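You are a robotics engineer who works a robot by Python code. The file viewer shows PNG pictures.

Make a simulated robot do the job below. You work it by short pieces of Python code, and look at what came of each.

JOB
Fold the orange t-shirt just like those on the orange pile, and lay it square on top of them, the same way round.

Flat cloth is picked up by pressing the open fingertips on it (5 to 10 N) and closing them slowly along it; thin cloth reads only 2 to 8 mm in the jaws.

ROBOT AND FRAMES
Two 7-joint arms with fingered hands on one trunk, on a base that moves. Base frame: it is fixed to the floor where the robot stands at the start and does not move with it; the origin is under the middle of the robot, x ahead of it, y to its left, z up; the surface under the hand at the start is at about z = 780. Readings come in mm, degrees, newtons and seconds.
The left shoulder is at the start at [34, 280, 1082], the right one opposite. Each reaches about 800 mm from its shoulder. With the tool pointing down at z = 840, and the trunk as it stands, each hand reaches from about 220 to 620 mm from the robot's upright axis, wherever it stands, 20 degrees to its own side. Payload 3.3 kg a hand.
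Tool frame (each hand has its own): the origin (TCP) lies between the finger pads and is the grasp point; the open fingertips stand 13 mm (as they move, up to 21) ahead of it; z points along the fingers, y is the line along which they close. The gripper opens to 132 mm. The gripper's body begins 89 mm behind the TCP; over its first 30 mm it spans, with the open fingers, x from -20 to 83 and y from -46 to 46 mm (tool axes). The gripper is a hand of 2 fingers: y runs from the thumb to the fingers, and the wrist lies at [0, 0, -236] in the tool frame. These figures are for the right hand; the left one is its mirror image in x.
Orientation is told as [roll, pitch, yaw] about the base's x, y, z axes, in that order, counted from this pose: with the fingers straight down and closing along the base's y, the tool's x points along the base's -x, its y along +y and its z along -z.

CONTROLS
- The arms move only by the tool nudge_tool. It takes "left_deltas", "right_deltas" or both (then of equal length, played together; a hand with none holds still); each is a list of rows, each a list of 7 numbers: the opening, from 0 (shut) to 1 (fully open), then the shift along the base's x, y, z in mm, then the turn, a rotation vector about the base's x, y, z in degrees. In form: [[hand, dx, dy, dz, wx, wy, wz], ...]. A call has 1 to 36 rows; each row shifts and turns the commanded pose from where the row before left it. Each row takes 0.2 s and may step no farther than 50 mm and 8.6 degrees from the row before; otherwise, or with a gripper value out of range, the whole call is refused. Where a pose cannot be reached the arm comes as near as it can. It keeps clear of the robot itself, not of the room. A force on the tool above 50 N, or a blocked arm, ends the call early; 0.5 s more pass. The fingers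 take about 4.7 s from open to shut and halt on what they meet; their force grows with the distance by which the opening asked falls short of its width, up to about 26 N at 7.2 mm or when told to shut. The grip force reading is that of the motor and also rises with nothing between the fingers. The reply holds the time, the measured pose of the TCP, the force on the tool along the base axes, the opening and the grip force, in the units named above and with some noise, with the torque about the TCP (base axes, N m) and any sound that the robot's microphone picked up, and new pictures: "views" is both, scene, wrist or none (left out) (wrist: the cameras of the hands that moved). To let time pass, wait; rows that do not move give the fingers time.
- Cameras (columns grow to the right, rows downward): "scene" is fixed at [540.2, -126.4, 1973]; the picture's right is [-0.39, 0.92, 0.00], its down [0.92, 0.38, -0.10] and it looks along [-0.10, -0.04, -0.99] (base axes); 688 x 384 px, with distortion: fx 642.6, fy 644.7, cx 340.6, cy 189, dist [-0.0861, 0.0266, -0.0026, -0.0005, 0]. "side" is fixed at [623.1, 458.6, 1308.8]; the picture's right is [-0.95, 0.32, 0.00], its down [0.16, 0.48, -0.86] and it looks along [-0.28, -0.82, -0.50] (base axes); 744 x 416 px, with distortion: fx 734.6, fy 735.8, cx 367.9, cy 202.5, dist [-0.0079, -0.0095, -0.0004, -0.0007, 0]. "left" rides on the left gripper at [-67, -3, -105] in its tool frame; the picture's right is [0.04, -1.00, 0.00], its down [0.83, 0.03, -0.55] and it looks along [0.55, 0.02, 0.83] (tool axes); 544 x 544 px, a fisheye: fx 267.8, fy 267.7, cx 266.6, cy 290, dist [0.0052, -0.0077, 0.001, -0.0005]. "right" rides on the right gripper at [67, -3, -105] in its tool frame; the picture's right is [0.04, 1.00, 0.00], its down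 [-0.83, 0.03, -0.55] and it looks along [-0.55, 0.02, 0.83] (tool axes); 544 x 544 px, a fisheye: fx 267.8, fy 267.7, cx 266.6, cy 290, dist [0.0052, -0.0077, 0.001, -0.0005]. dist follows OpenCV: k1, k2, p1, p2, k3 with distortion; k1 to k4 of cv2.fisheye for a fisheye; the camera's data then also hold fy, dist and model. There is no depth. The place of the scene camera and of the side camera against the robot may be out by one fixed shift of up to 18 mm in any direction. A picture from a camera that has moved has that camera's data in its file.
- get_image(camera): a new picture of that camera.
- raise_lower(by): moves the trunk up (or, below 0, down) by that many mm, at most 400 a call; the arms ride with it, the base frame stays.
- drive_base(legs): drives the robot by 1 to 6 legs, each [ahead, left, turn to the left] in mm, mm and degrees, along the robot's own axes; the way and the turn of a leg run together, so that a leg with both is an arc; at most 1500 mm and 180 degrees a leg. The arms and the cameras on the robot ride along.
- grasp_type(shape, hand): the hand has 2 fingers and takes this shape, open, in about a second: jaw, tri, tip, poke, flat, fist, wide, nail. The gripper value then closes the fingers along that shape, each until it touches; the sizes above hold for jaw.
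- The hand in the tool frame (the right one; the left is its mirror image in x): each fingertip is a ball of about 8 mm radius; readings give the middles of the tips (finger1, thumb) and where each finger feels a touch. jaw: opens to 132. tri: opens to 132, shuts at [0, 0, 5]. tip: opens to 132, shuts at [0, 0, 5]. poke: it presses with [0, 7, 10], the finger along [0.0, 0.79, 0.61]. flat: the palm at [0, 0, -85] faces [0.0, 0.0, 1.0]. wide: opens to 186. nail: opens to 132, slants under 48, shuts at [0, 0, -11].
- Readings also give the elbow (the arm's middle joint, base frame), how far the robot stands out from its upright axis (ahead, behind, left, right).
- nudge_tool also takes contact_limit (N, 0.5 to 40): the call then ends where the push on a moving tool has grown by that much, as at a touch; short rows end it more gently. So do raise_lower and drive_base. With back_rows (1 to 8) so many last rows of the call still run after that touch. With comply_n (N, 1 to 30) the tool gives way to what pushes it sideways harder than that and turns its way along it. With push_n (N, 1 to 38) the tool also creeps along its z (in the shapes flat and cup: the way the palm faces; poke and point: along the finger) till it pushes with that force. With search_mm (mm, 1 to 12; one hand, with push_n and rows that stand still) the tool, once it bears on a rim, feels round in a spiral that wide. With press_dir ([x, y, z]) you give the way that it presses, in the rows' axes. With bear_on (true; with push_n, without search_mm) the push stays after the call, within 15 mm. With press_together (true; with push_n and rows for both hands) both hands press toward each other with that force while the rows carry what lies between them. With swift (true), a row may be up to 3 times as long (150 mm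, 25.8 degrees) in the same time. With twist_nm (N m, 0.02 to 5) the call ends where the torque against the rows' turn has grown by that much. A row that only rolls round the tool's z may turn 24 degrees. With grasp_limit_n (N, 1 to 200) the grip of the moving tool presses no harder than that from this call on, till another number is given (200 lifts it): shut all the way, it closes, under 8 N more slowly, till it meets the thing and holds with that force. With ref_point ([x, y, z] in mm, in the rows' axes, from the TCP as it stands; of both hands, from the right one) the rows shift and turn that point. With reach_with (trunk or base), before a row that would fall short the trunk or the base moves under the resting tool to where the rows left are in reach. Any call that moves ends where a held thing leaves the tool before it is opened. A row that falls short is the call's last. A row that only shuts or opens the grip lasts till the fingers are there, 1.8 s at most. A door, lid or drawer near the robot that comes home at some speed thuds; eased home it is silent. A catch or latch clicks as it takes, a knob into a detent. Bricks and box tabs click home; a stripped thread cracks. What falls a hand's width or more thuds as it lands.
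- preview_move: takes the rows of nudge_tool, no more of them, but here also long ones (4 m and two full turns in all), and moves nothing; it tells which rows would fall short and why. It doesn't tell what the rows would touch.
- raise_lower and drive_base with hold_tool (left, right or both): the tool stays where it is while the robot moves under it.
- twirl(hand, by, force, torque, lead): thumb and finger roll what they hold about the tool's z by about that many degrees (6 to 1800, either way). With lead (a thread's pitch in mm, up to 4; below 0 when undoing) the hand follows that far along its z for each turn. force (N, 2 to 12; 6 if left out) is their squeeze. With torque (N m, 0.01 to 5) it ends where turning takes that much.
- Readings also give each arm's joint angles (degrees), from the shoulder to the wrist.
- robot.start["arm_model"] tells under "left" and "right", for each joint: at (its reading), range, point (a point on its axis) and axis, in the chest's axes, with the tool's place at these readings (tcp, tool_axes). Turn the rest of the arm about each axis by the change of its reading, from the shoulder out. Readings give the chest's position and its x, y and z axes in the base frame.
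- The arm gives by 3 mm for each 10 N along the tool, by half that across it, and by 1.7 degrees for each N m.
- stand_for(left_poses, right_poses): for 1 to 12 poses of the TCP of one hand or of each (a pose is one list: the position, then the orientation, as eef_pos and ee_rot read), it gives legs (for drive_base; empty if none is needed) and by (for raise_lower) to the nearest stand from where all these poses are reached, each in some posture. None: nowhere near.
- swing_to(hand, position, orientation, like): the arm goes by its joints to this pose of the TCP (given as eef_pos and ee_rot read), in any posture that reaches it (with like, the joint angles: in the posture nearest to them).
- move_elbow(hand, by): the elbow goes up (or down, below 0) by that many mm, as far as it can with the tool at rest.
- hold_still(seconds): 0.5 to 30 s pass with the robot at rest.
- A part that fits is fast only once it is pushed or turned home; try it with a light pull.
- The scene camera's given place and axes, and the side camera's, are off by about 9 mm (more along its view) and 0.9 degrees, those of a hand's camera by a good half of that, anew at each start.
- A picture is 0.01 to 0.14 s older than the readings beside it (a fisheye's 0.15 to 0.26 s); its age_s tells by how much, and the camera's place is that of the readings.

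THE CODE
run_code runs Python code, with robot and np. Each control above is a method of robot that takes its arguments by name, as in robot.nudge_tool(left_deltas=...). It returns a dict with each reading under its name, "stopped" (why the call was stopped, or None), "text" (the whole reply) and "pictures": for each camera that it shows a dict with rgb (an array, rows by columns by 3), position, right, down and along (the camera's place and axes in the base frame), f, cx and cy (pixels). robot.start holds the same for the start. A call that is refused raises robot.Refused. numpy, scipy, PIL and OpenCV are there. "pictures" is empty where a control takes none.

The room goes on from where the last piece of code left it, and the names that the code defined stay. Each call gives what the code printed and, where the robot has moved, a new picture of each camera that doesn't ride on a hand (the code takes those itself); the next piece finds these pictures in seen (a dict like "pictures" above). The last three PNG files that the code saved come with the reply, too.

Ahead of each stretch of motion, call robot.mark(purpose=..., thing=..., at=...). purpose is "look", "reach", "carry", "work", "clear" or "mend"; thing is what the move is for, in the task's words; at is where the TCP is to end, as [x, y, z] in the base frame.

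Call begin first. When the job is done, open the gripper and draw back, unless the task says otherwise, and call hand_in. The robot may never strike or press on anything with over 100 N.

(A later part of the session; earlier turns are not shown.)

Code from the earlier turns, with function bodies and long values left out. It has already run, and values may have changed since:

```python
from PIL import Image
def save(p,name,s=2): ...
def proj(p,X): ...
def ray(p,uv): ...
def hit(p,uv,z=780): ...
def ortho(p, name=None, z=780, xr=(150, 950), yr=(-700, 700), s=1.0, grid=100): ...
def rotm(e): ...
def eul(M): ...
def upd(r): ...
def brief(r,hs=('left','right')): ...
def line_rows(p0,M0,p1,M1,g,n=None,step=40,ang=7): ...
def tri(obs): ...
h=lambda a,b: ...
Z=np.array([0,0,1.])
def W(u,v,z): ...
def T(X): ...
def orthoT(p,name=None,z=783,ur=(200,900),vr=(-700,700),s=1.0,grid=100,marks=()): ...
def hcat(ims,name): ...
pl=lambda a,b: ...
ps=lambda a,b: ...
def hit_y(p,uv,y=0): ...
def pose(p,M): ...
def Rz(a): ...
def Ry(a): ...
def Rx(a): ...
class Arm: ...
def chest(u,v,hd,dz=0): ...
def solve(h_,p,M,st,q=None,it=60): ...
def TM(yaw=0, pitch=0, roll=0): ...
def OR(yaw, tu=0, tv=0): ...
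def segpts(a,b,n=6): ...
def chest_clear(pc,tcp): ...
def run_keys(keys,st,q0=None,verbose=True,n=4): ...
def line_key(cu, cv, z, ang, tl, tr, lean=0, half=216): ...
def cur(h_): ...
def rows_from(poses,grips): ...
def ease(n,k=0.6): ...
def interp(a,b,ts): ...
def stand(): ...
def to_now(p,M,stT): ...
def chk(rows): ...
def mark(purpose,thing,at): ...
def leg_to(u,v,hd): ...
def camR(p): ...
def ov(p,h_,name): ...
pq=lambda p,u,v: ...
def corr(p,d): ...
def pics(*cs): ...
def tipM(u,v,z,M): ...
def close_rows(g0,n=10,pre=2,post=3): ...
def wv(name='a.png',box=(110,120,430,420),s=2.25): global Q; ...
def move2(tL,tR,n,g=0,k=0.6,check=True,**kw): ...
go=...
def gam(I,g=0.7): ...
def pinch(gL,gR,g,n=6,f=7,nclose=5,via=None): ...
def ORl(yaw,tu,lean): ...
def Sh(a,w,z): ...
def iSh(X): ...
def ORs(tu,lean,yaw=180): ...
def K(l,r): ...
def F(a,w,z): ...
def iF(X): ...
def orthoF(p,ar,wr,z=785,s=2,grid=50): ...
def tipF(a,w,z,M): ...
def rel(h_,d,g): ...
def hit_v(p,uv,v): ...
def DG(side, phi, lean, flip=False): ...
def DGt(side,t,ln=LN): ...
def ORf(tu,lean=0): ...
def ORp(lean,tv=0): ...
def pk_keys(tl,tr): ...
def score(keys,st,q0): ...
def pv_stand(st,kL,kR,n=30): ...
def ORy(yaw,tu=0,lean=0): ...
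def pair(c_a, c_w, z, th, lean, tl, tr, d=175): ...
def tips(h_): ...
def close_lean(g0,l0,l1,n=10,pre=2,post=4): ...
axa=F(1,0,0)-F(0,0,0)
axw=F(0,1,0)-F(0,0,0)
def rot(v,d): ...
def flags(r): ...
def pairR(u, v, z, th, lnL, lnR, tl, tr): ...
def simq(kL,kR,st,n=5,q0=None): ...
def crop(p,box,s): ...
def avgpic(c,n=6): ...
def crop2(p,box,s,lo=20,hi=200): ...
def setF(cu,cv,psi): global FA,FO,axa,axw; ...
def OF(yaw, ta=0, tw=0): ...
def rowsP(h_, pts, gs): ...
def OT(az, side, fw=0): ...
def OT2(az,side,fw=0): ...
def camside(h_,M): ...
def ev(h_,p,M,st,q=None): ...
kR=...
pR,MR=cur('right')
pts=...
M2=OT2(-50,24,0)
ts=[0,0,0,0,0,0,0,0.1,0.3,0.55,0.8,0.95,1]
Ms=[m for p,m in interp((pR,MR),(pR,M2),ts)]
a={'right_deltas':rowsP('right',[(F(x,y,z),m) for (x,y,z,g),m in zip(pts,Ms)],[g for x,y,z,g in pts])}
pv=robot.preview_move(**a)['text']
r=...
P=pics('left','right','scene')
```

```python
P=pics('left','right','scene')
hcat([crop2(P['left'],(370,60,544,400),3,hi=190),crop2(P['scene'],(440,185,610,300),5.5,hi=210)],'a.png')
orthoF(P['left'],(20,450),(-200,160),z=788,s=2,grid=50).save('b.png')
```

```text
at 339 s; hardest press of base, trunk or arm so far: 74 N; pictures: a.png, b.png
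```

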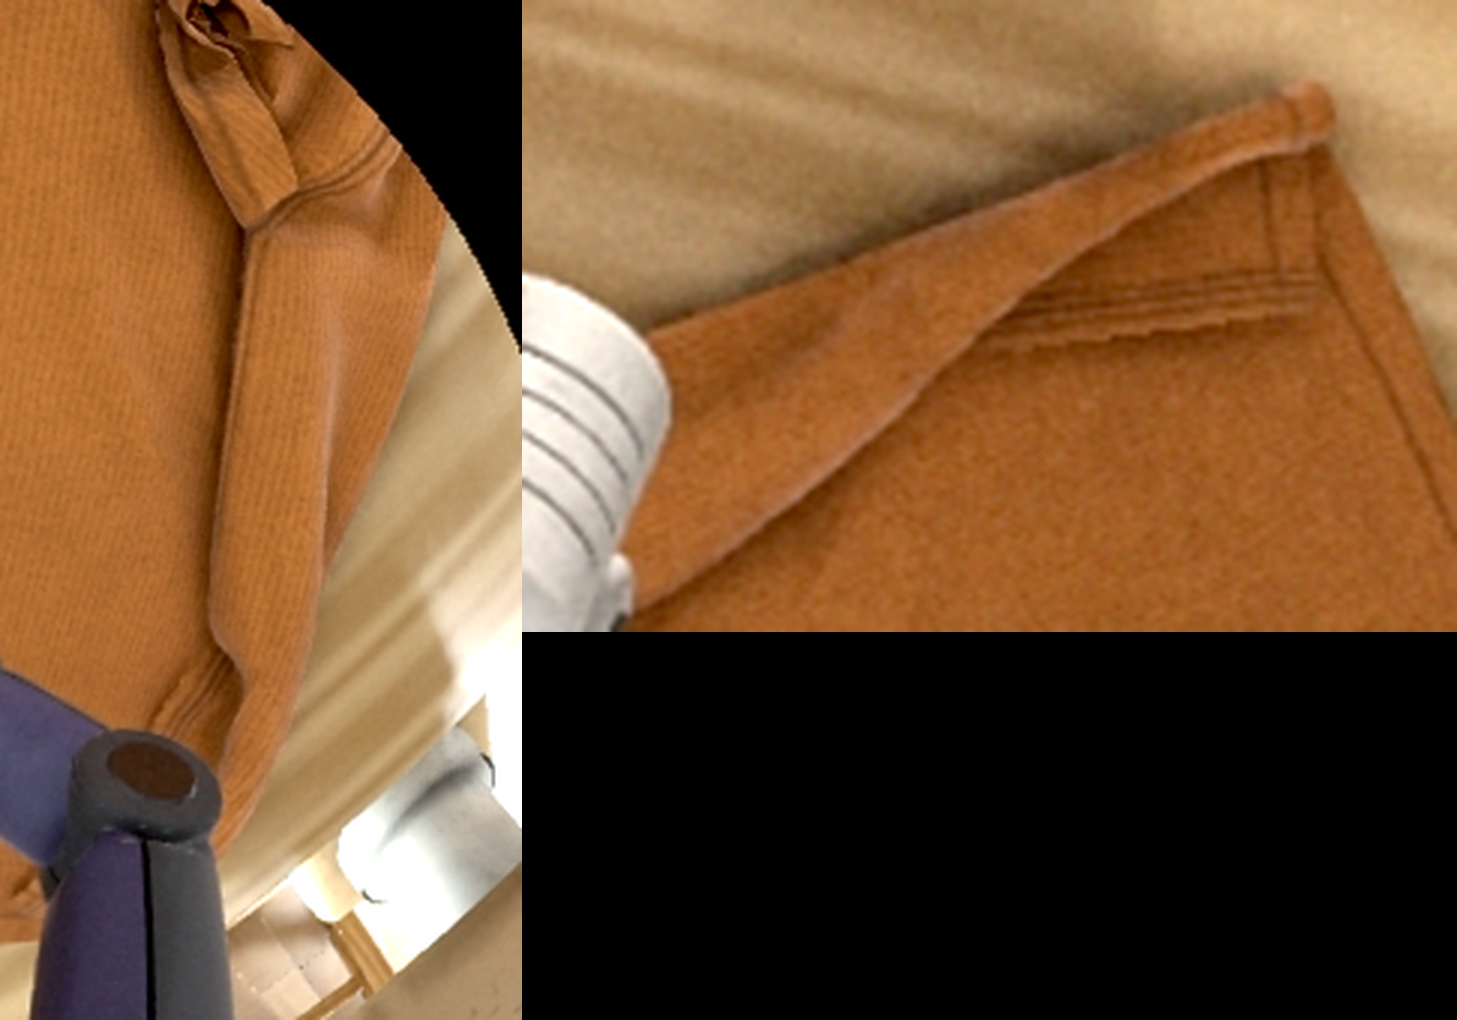

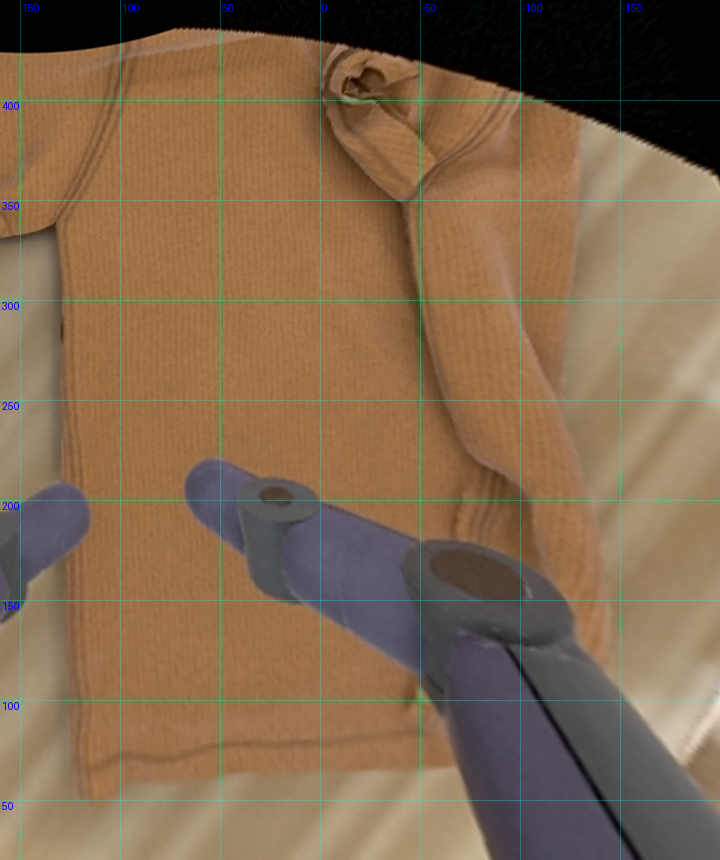

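```python
Ml=OT2(-75,0,0)
kL=[tipF(170,10,865,OT2(-95,0,0)),tipF(120,-64,820,Ml),tipF(118,-66,794.5,Ml),tipF(104,-63,794.3,Ml),tipF(90,-60,794.5,Ml),tipF(86,-58,830,Ml),tipF(95,-40,862,OT2(-85,0,0))]
simq(kL,[],stand(),n=2)
mark('mend','orange t-shirt',kL[4][0])
r=go(kL,None,22,g=0.2,s=[0,0.2,0.38,0.52,0.63,0.75,0.88,1],k=0.3); flags(r)
P=pics('left','right','scene')
hcat([orthoF(P[c],(20,550),(-200,160),z=788,s=1.5,grid=50) for c in ['scene','left']]+[gam(Image.fromarray(P['left']['rgb']).resize((780,780),Image.BICUBIC))],'a.png')
```

```text
l 1 [ 132.   21. -120.  115.  -61.   26.  -92.] 0 0 elb [ 376.  370. 1243.]
l 2 [ 129.   20. -118.  137.  -57.   12.  -50.] 0 0 elb [ 385.  367. 1230.]
l 3 [ 124.   19. -120.  137.  -56.    6.  -50.] 0 0 elb [ 398.  360. 1212.]
l 4 [ 125.   21. -121.  140.  -57.    5.  -50.] 0 0 elb [ 395.  373. 1211.]
l 5 [ 130.   21. -128.  142.  -50.    4.  -51.] 1 0 elb [ 384.  373. 1230.]
l 6 [ 150.   11. -145.  142.  -27.   13.  -53.] 7 1 elb [ 325.  330. 1308.]
l 7 [ 142.   27. -124.  139.  -53.   21.  -66.] 0 0 elb [ 340.  404. 1270.]
Traceback (most recent call last):
  File "code126", line 6, in <module>
    r=go(kL,None,22,g=0.2,s=[0,0.2,0.38,0.52,0.63,0.75,0.88,1],k=0.3); flags(r)
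  File "code24", line 27, in go
    r=upd(robot.nudge_tool(**a,**kw)); brief(r); return r
          ~~~~~~~~~~~~~~~~^^^^^^^^^^
Refused: row 4 steps farther than a row can; nothing moved
at 339 s; hardest press of base, trunk or arm so far: 74 N; pictures: scene, side
```

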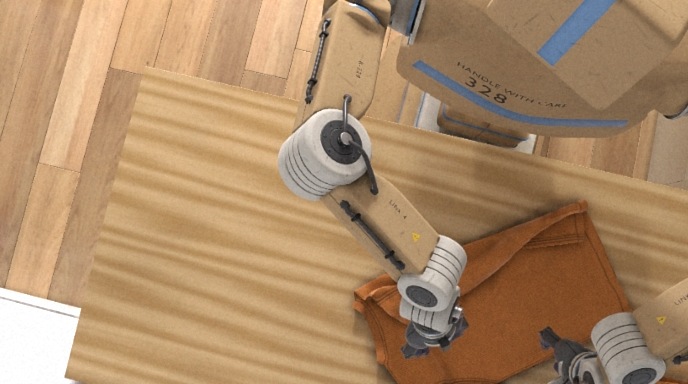

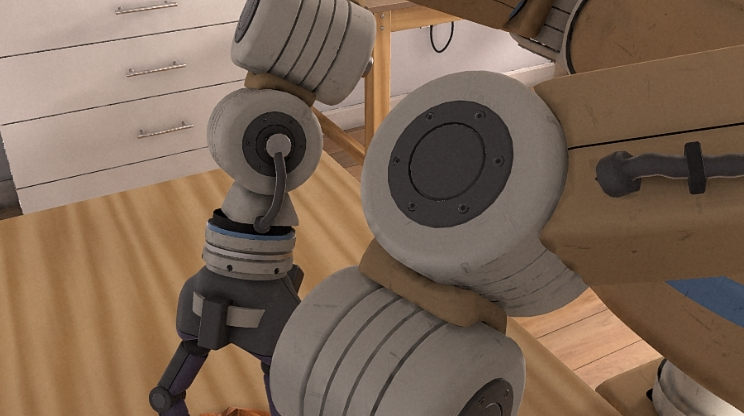

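```python
tests=[('slide',  'left',tipF(90,-60,794.5,OT2(-75,0,0))),('hem','left',tipF(66,118,790,OT2(-115,0,0))),('hemend','left',tipF(66,10,803,OT2(-125,0,-22))),('hembrush','left',tipF(66,-35,803,OT2(-125,0,-15))),
 ('cuff','right',tipF(432,200,790,OT2(-25,35,0))),('mid','right',tipF(432,60,860,OT2(-45,25,0))),('cuffend','right',tipF(432,-70,815,OT2(-70,12,0)))]
for st in [(97,22,19),(90,0,16),(80,-10,16),(97,-20,14),(70,10,18)]:
    print(st)
    for nm,h_,(p,M) in tests:
        q,e,el=ev(h_,p,M,st); print('  ',nm,q.round(),round(e),el.round())
```

```text
(97, 22, 19)
   slide [ 121.    4. -117.  116.  -56.   14.  -75.] 0 [ 290.  381. 1204.]
   hem [ 115.    6. -129.   74.  -59.   29. -155.] 0 [ 300.  398. 1168.]
   hemend [ 126.   -6. -124.  117.  -64.    4. -119.] 0 [ 293.  327. 1222.]
   hembrush [ 127.   -3. -120.  122.  -61.    7. -115.] 0 [ 288.  339. 1229.]
   cuff [  97.   12. -119.   41.  -34.   27.    2.] 0 [ 508. -174. 1082.]
   mid [ 120.   30. -117.   98.  -54.    4.   43.] 0 [ 492. -272. 1185.]
   cuffend [ 125.   30. -124.  121.  -61.    2.   86.] 0 [ 484. -275. 1203.]
(90, 0, 16)
   slide [ 122.   11. -119.  120.  -57.   13.  -76.] 0 [ 291.  381. 1204.]
   hem [ 115.   12. -130.   76.  -60.   28. -157.] 0 [ 300.  394. 1169.]
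   hemend [ 127.   -0. -126.  120.  -64.    2. -119.] 0 [ 297.  325. 1225.]
   hembrush [ 128.    3. -123.  126.  -60.    5. -115.] 0 [ 290.  337. 1231.]
   cuff [  90.   -5. -145.   12.  -11.   49.   26.] 3 [ 465. -142. 1039.]
   mid [ 118.   21. -117.   88.  -53.    7.   41.] 0 [ 475. -266. 1183.]
   cuffend [ 123.   22. -122.  112.  -60.    5.   83.] 0 [ 467. -274. 1202.]
(80, -10, 16)
   slide [ 121.   12. -120.  117.  -57.   14.  -79.] 0 [ 279.  377. 1202.]
   hem [ 115.   11. -133.   72.  -59.   31. -160.] 0 [ 293.  379. 1166.]
   hemend [ 126.    2. -127.  118.  -64.    2. -123.] 0 [ 287.  325. 1222.]
   hembrush [ 127.    4. -124.  124.  -61.    5. -119.] 0 [ 279.  337. 1229.]
   cuff [  88.   -7. -145.    6.  -12.   51.   26.] 19 [ 448. -142. 1027.]
   mid [ 117.   18. -117.   83.  -52.    9.   40.] 0 [ 466. -263. 1180.]
   cuffend [ 122.   20. -122.  108.  -59.    6.   82.] 0 [ 458. -275. 1200.]
(97, -20, 14)
   slide [ 122.   17. -120.  125.  -58.   11.  -76.] 0 [ 298.  383. 1203.]
   hem [ 116.   19. -130.   82.  -61.   25. -158.] 0 [ 304.  398. 1171.]
   hemend [ 127.    5. -128.  126.  -64.   -0. -118.] 0 [ 308.  325. 1227.]
   hembrush [ 128.    8. -125.  131.  -61.    3. -114.] 0 [ 301.  337. 1233.]
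   cuff [  89.  -10. -145.    9.  -12.   49.   27.] 18 [ 454. -151. 1032.]
   mid [ 117.   14. -117.   83.  -52.    9.   42.] 0 [ 473. -266. 1182.]
   cuffend [ 122.   15. -121.  108.  -58.    7.   84.] 0 [ 464. -274. 1204.]
(70, 10, 18)
   slide [ 121.    6. -119.  111.  -57.   16.  -80.] 0 [ 269.  374. 1201.]
   hem [ 113.    3. -134.   64.  -58.   35. -160.] 0 [ 286.  370. 1158.]
   hemend [ 125.   -4. -125.  111.  -64.    5. -125.] 0 [ 273.  325. 1216.]
   hembrush [ 126.   -1. -122.  117.  -61.    8. -121.] 0 [ 267.  337. 1224.]
   cuff [  88.   -3. -145.    7.  -11.   52.   25.] 9 [ 453. -130. 1028.]
   mid [ 117.   25. -117.   86.  -53.    8.   38.] 0 [ 465. -262. 1179.]
   cuffend [ 122.   27. -123.  111.  -61.    5.   79.] 0 [ 457. -275. 1197.]
at 339 s; hardest press of base, trunk or arm so far: 74 N; pictures: none, as the robot has not moved
```

```python
mark('mend','orange t-shirt',F(90,-60,799))
lg=leg_to(96,16,19); r=upd(robot.drive_base(legs=[lg])); brief(r); flags(r); print(stand(),iF(cur('left')[0]),iF(cur('right')[0]))
Ml=OT2(-78,0,0)
kL=[tipF(98,15,862,OT2(-95,0,0)),tipF(118,-63,818,Ml),tipF(118,-66,794.5,Ml),tipF(104,-63,794.3,Ml),tipF(90,-60,794.5,Ml),tipF(86,-58,825,Ml),tipF(80,-20,858,OT2(-90,0,0))]
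hC=tipF(428,190,840,OT2(-25,35,0)); kR=interp(cur('right'),hC,[0.15,0.35,0.5,0.65,0.8,0.93,1])
simq(kL,kR,stand(),n=2)
r=go(kL,kR,26,g=(0.2,0.22),s=[0,0.22,0.42,0.54,0.64,0.75,0.86,1],k=0.3); flags(r)
P=pics('left','right','scene')
hcat([orthoF(P[c],(20,550),(-170,240),z=786,s=1.5,grid=50) for c in ['scene','left','right']],'a.png')
hcat([gam(Image.fromarray(P['left']['rgb']).resize((760,760),Image.BICUBIC)),gam(Image.fromarray(P['right']['rgb']).resize((760,760),Image.BICUBIC))],'b.png')
```

```text
t 340.2 stopped None
left [430.8 415.5 884.7] [ -0.2  -0.3 -15.7] F [0.2, 0.2, 0.1] w 26.5 gf 0.0 q [ 129.    5. -135.   75.  -58.   43. -155.]
right [550.6 259.2 880.2] [  0.  -23.5  70.6] F [0.0, -0.1, -0.1] w 28.1 gf 0.2 q [ 120.    2. -114.   79.  -52.   15.   41.]
['hardest press of base, trunk or arm so far: 74 N', 'stops so far: 1']
(np.float64(93.05397015620177), np.float64(15.295706527281132), 18.4, -1.099999999999909) [ 66.84298681 118.93837365 884.7       ] [262.25059354  94.49257178 880.2       ]
l 1 [ 129.    7. -120.   99.  -60.   30. -113.] 0 0 elb [ 269.  382. 1235.]
l 2 [ 124.    2. -115.  111.  -58.   20.  -78.] 0 0 elb [ 288.  359. 1216.]
l 3 [ 121.    1. -117.  112.  -56.   16.  -77.] 0 0 elb [ 296.  355. 1202.]
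l 4 [ 121.    3. -118.  114.  -56.   15.  -78.] 0 0 elb [ 292.  368. 1203.]
l 5 [ 122.    6. -118.  117.  -56.   14.  -78.] 0 0 elb [ 287.  380. 1205.]
l 6 [ 127.    8. -117.  118.  -56.   19.  -78.] 0 0 elb [ 272.  384. 1228.]
l 7 [ 132.   10. -120.  111.  -56.   27.  -99.] 0 0 elb [ 255.  393. 1247.]
r 1 [ 117.    4. -116.   75.  -49.   15.   35.] 0 0 elb [ 473. -152. 1184.]
r 2 [ 115.    8. -118.   72.  -46.   16.   29.] 0 0 elb [ 483. -169. 1172.]
r 3 [ 113.   11. -118.   69.  -43.   17.   24.] 0 0 elb [ 489. -180. 1162.]
r 4 [ 110.   12. -119.   64.  -41.   19.   18.] 0 0 elb [ 494. -188. 1150.]
r 5 [ 108.   13. -119.   58.  -39.   22.   13.] 0 0 elb [ 498. -191. 1137.]
r 6 [ 105.   13. -119.   50.  -38.   26.    8.] 0 0 elb [ 500. -190. 1124.]
r 7 [ 104.   13. -119.   45.  -37.   28.    5.] 0 0 elb [ 500. -187. 1116.]
t 346.6 stopped None
left [340.5 309.3 863.5] [-0.1  0.2  9.5] F [0.1, 0.0, 0.1] w 26.4 gf 0.1 q [ 128.   12. -113.  111.  -64.   25. -101.]
right [734.2 205.7 844.5] [ -0.1 -34.9  74.5] F [-0.1, 0.6, 0.2] w 28.1 gf 0.1 q [ 106.   14. -123.   51.  -33.   28.   10.]
['hardest press of base, trunk or arm so far: 74 N', 'stops so far: 1']
at 347 s; hardest press of base, trunk or arm so far: 74 N; pictures: scene, side, a.png, b.png
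```

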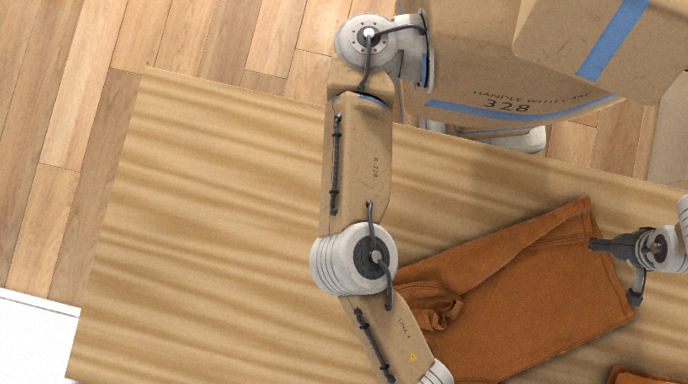

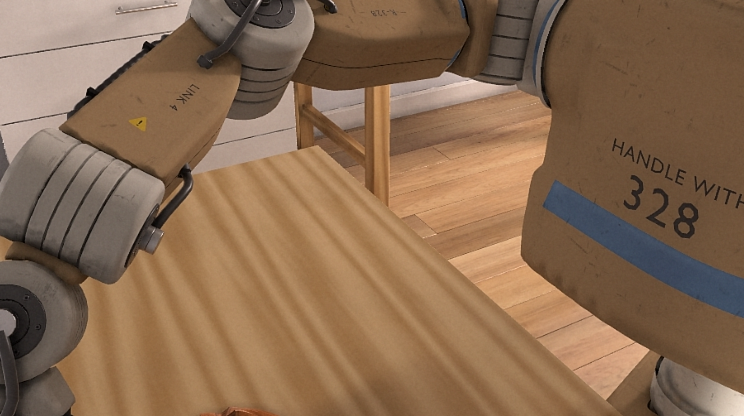

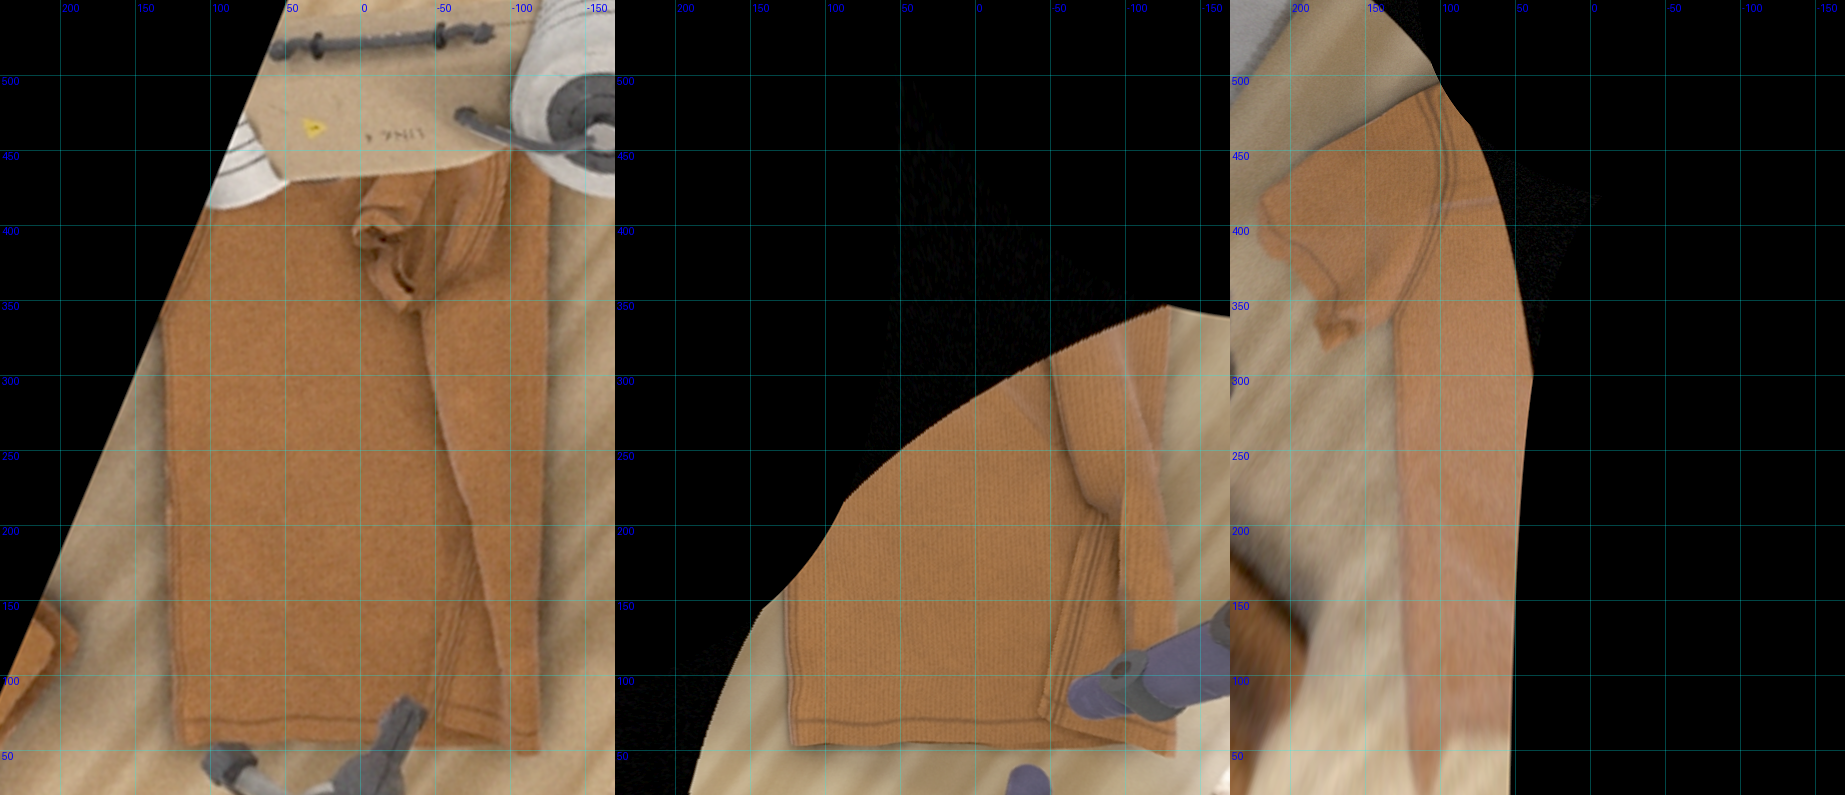

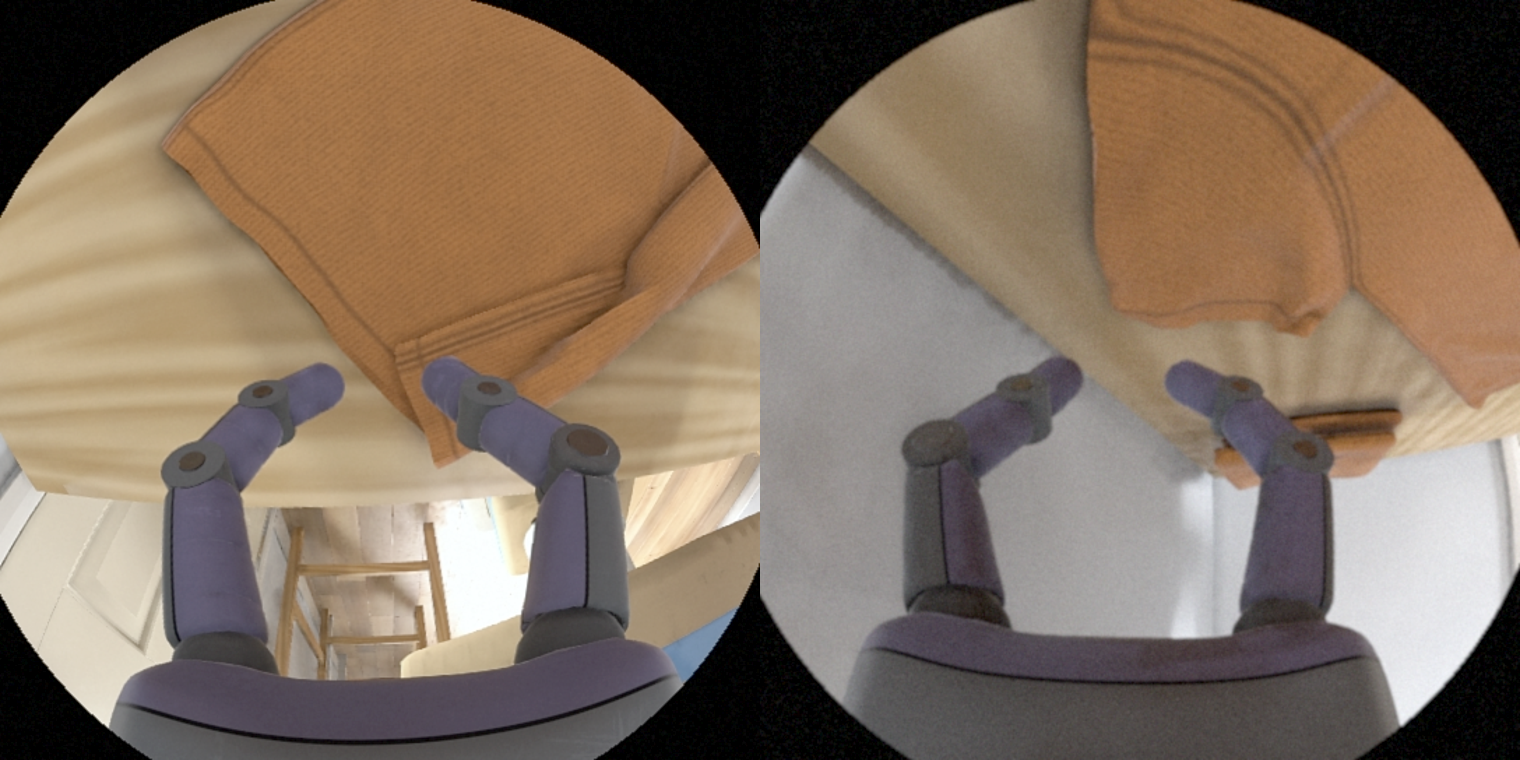

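```python
gL=tipF(84,-59,799,OT2(-70,0,0))
mark('mend','orange t-shirt',gL[0])
r=go([tipF(83,-52,830,OT2(-75,0,0)),gL],None,7,g=0.265,k=0.7)
r=upd(robot.nudge_tool(left_deltas=close_rows(0.265,6,pre=4,post=3),push_n=3.5,press_dir=[0,0,-1])); brief(r,('left',)); flags(r); print(tips('left'))
pL,ML=cur('left')
if r['left_grip_width']>3:
    r=go([(pL+14*Z,ML),(pL-5*axa-4*axw+34*Z,ML)],None,5,g=0,k=0.8); flags(r)
P=pics('left','scene')
hcat([gam(Image.fromarray(P['left']['rgb']).resize((800,800),Image.BICUBIC)),orthoF(P['scene'],(20,450),(-170,150),z=786,s=1.85,grid=50)],'a.png')
```

```text
t 348.3 stopped None
left [315.3 277.5 803.7] [ 0.3 -0.4 29.7] F [0.0, 0.2, 0.2] w 33.5 gf 0.1 q [ 118.    8. -112.  118.  -64.   13.  -70.]
right [734.2 205.6 844.5] [  0.  -34.9  74.6] F [-0.1, 0.4, 0.3] w 28.1 gf 0.0 q [ 106.   14. -123.   51.  -33.   28.   10.]
t 353.6 stopped None
left [316.1 277.4 795.2] [ 0.3 -0.4 29.6] F [-0.4, -0.1, 4.1] w 8.8 gf 26.0 q [ 117.    8. -112.  118.  -64.   11.  -71.]
['hardest press of base, trunk or arm so far: 74 N', 'stops so far: 1']
[array([ 77.4, -58.5, 793.1]), array([ 93.1, -61.4, 792.3])]
t 355.1 stopped None
left [308.9 279.3 828.4] [ 0.3  0.  29.6] F [0.2, 0.0, 0.1] w 8.8 gf 26.0 q [ 121.   10. -109.  120.  -65.   17.  -70.]
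right [734.3 205.6 844.4] [  0.  -34.9  74.5] F [0.0, 0.5, 0.3] w 28.1 gf 0.1 q [ 106.   14. -123.   51.  -33.   28.   10.]
['hardest press of base, trunk or arm so far: 74 N', 'stops so far: 1']
at 355 s; hardest press of base, trunk or arm so far: 74 N; pictures: scene, side, a.png
```

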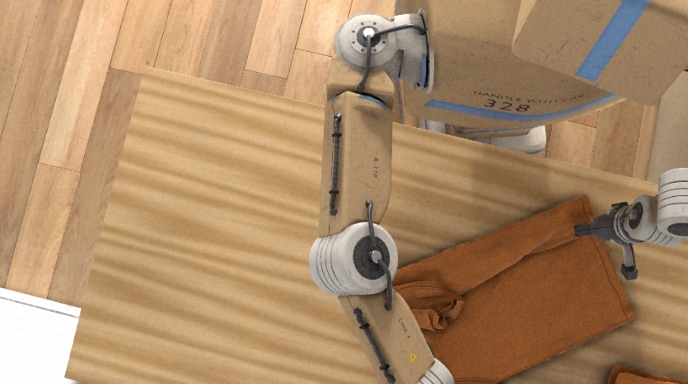

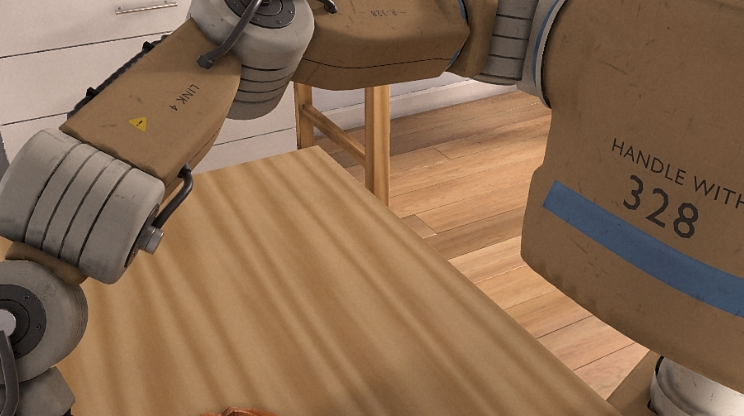

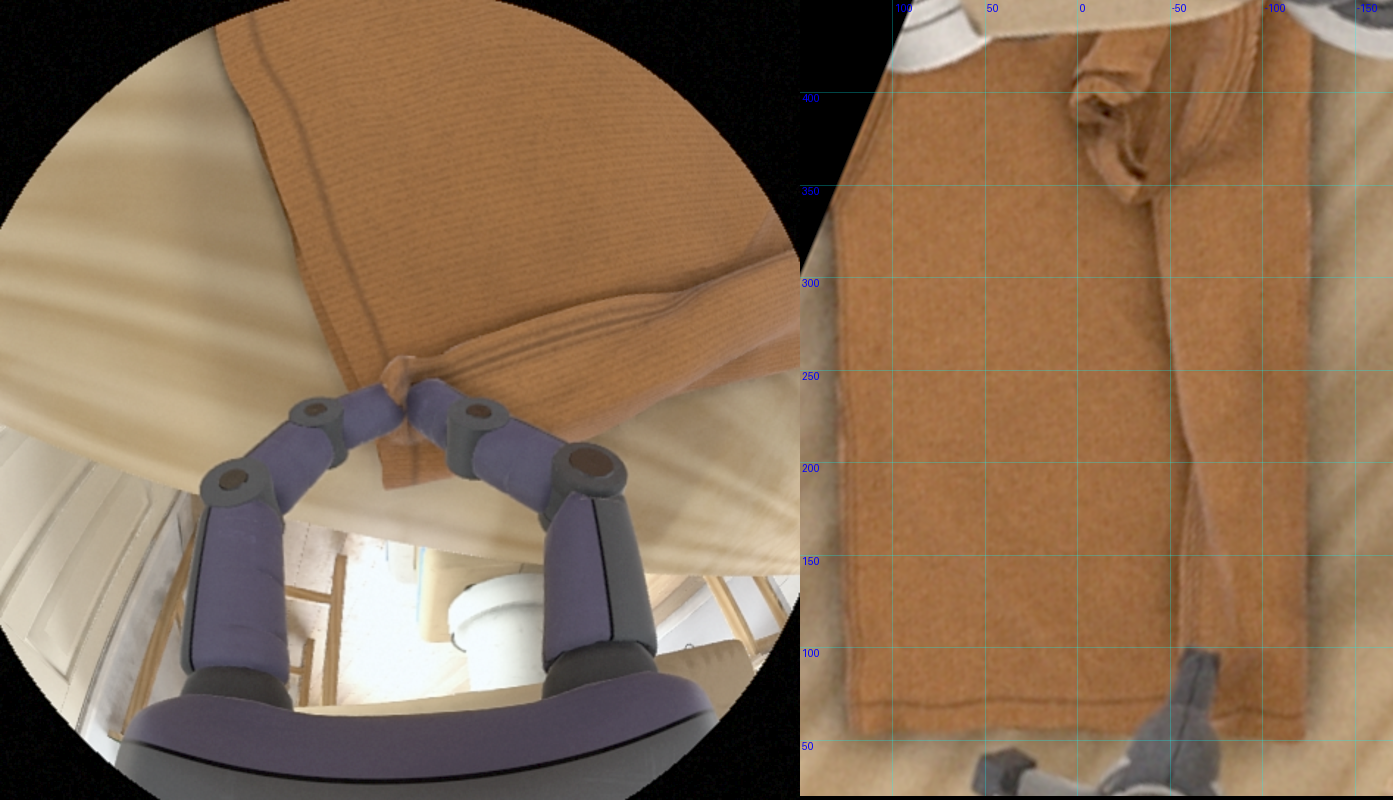

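```python
pL,ML=cur('left')
kL=[(F(80,-80,850),ML),(F(82,-108,864),ML)]
simq(kL,[],stand(),n=2)
r=go(kL,None,6,g=0,k=0.8); flags(r)
P=pics('left','scene')
hcat([gam(Image.fromarray(P['left']['rgb']).resize((800,800),Image.BICUBIC)),orthoF(P['scene'],(20,450),(-170,150),z=786,s=1.85,grid=50)],'a.png')
```

```text
l 1 [ 129.    9. -112.  123.  -59.   21.  -65.] 0 0 elb [ 264.  387. 1239.]
l 2 [ 133.    7. -109.  127.  -57.   23.  -58.] 0 0 elb [ 257.  375. 1256.]
t 356.8 stopped None
left [280.1 244.8 863.4] [ 0.4  0.  29.6] F [0.4, 0.0, -0.1] w 8.8 gf 26.0 q [ 126.    8. -100.  127.  -66.   22.  -58.]
right [734.2 205.5 844.4] [  0.  -34.9  74.5] F [0.0, 0.5, 0.2] w 28.1 gf 0.0 q [ 106.   14. -123.   51.  -33.   28.   10.]
['hardest press of base, trunk or arm so far: 74 N', 'stops so far: 1']
at 357 s; hardest press of base, trunk or arm so far: 74 N; pictures: scene, side, a.png
```

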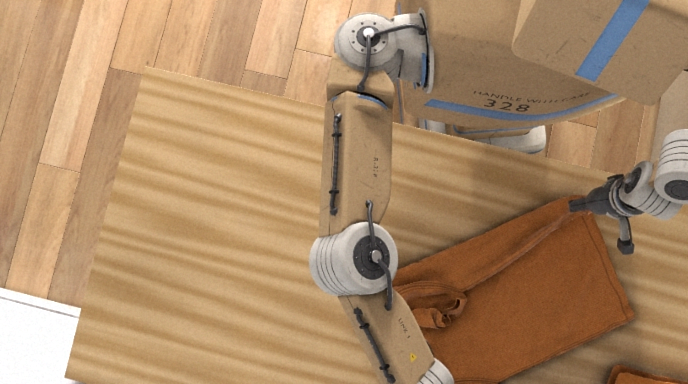

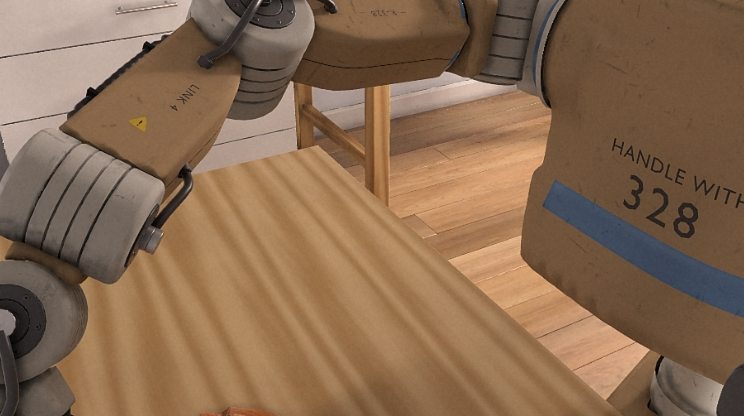

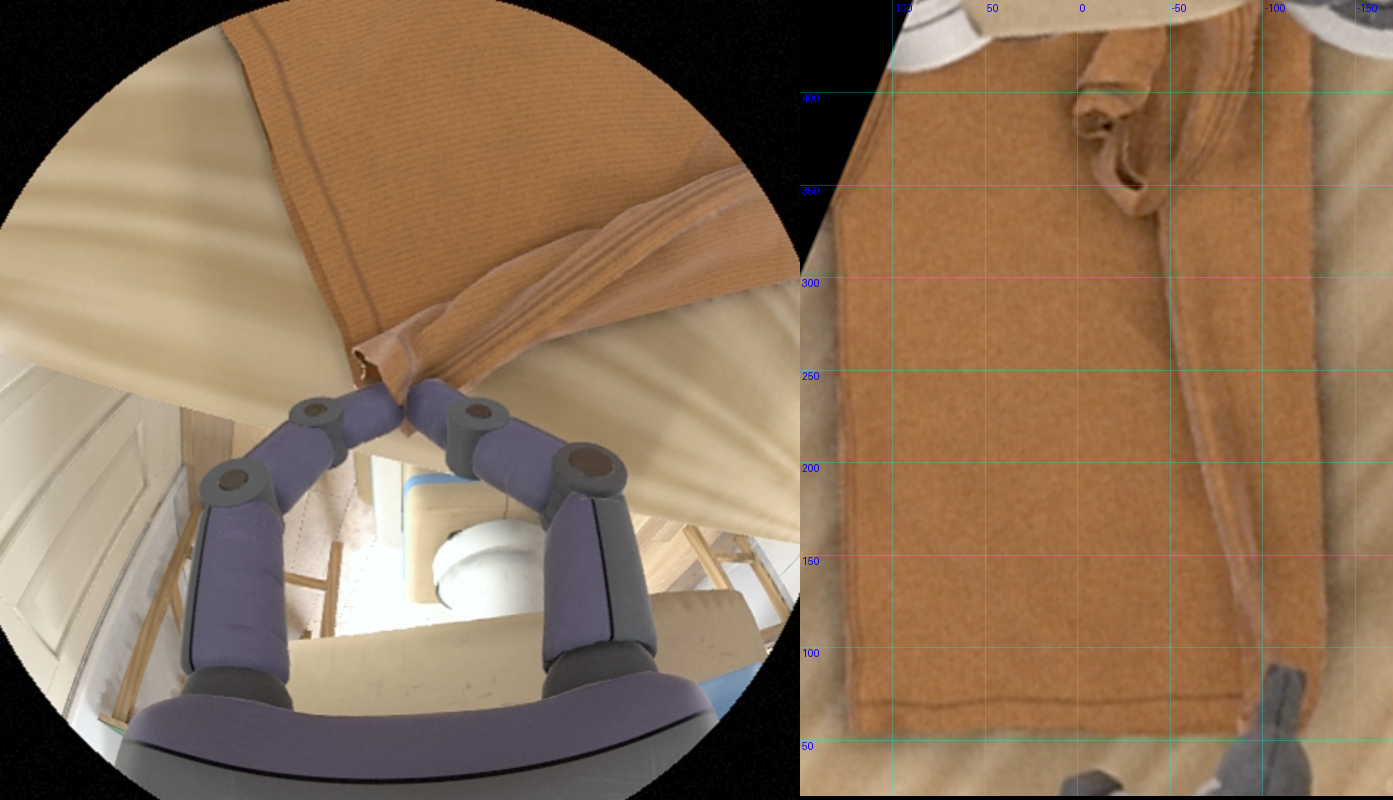

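```python
pts=[(81,-100,860,0),(80,-86,848,0),(78,-73,833,0),(77,-65,818,0),(76,-64,808,0),(76,-66,803,0),(76,-67,802,0.08),(76,-67,802,0.16),(76,-67,804,0.22),(76,-66,812,0.26),(76,-60,828,0.26),(76,-45,846,0.26),(76,-20,858,0.26),(75,10,863,0.26),(74,42,862,0.26),(73,70,856,0.26),(72,92,848,0.26),(71,105,841,0.26),(70,110,838,0.26)]
M2=OT2(-118,0,0); ts=[0]*10+[0.05,0.15,0.3,0.46,0.62,0.77,0.89,0.97,1]
Ms=[m for p,m in interp((pL,ML),(pL,M2),ts)]
a={'left_deltas':rowsP('left',[(F(x,y,z),m) for (x,y,z,g),m in zip(pts,Ms)],[g for x,y,z,g in pts])}; print(chk(a['left_deltas']))
pv=robot.preview_move(**a)['text']; print(pv.split('\n')[0])
if 'every row' in pv:
    r=upd(robot.nudge_tool(**a)); brief(r); flags(r)
P=pics('left','right','scene')
hcat([orthoF(P[c],(20,550),(-170,240),z=786,s=1.5,grid=50) for c in ['scene','left','right']],'a.png')
hcat([orthoF(P['left'],(30,160),(60,170),z=783,s=5,grid=25),orthoF(P['right'],(370,500),(120,240),z=783,s=5,grid=25)],'b.png')
```

```text
max step 32.0 mm 7.7 deg
every row is in reach
t 361.6 stopped None
left [427.7 407.5 837.8] [ -0.3  -0.1 -18.3] F [0.2, 0.1, 0.2] w 33.0 gf 0.0 q [ 122.    7. -130.   78.  -59.   34. -156.]
right [734.4 205.7 844.7] [ -0.1 -34.9  74.5] F [-0.3, 0.5, 0.6] w 28.1 gf 0.1 q [ 106.   14. -123.   51.  -33.   27.   10.]
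['hardest press of base, trunk or arm so far: 74 N', 'stops so far: 1']
at 362 s; hardest press of base, trunk or arm so far: 74 N; pictures: scene, side, a.png, b.png
```

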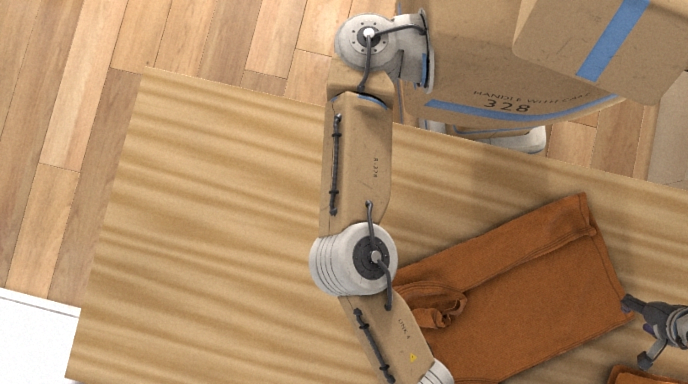

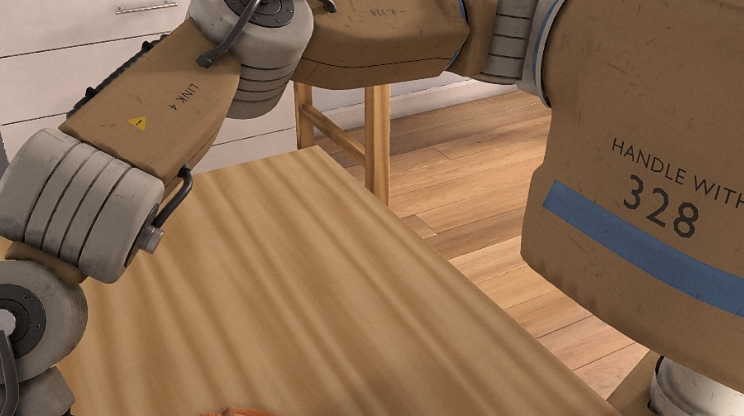

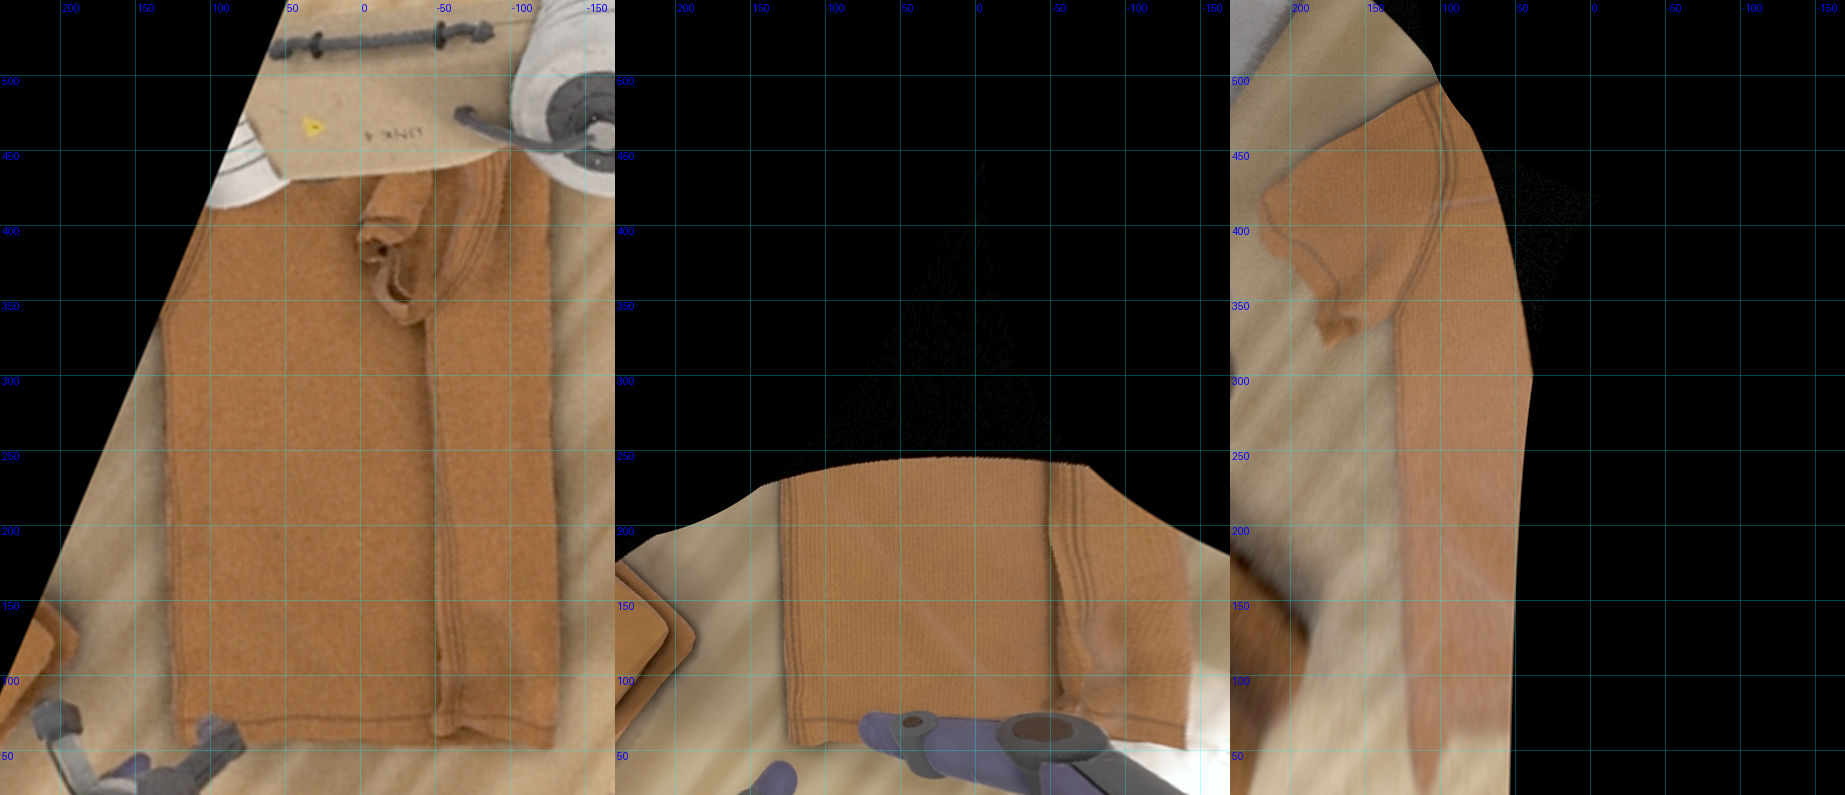

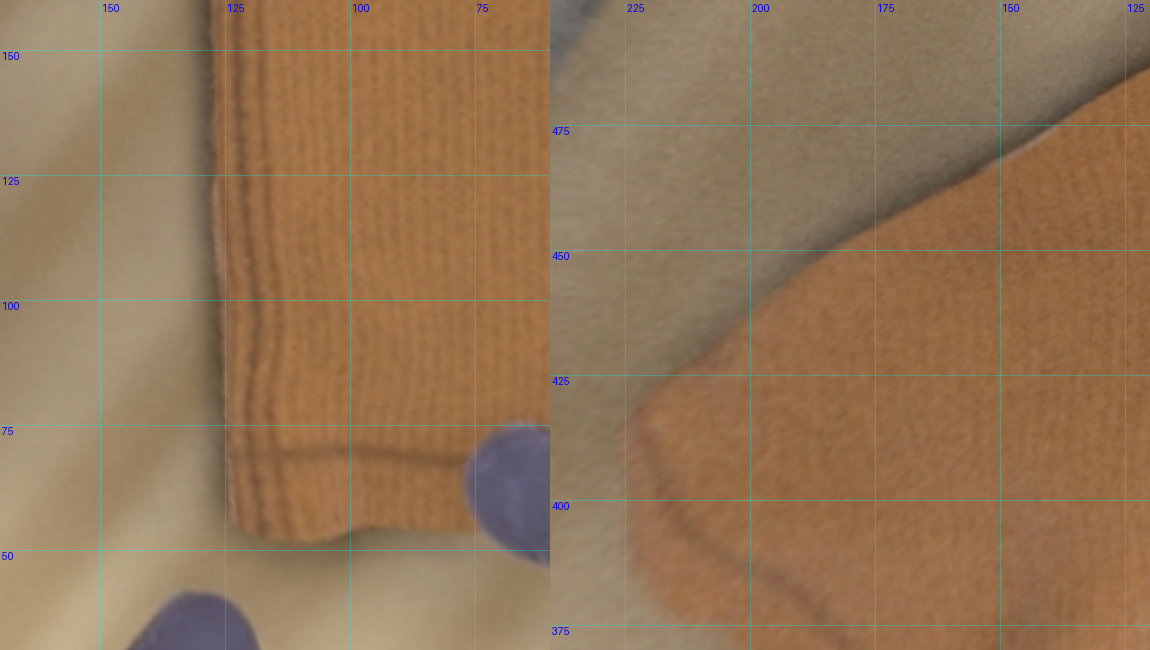

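```python
PA={'scene':avgpic('scene',5)}
crop2(PA['scene'],(380,260,500,350),10,hi=210).save('a.png')
Ps=pics('side')['side']; crop2(Ps,(180,390,320,416),6,hi=230).save('b.png')
```

```text
at 362 s; hardest press of base, trunk or arm so far: 74 N; pictures: a.png, b.png
```

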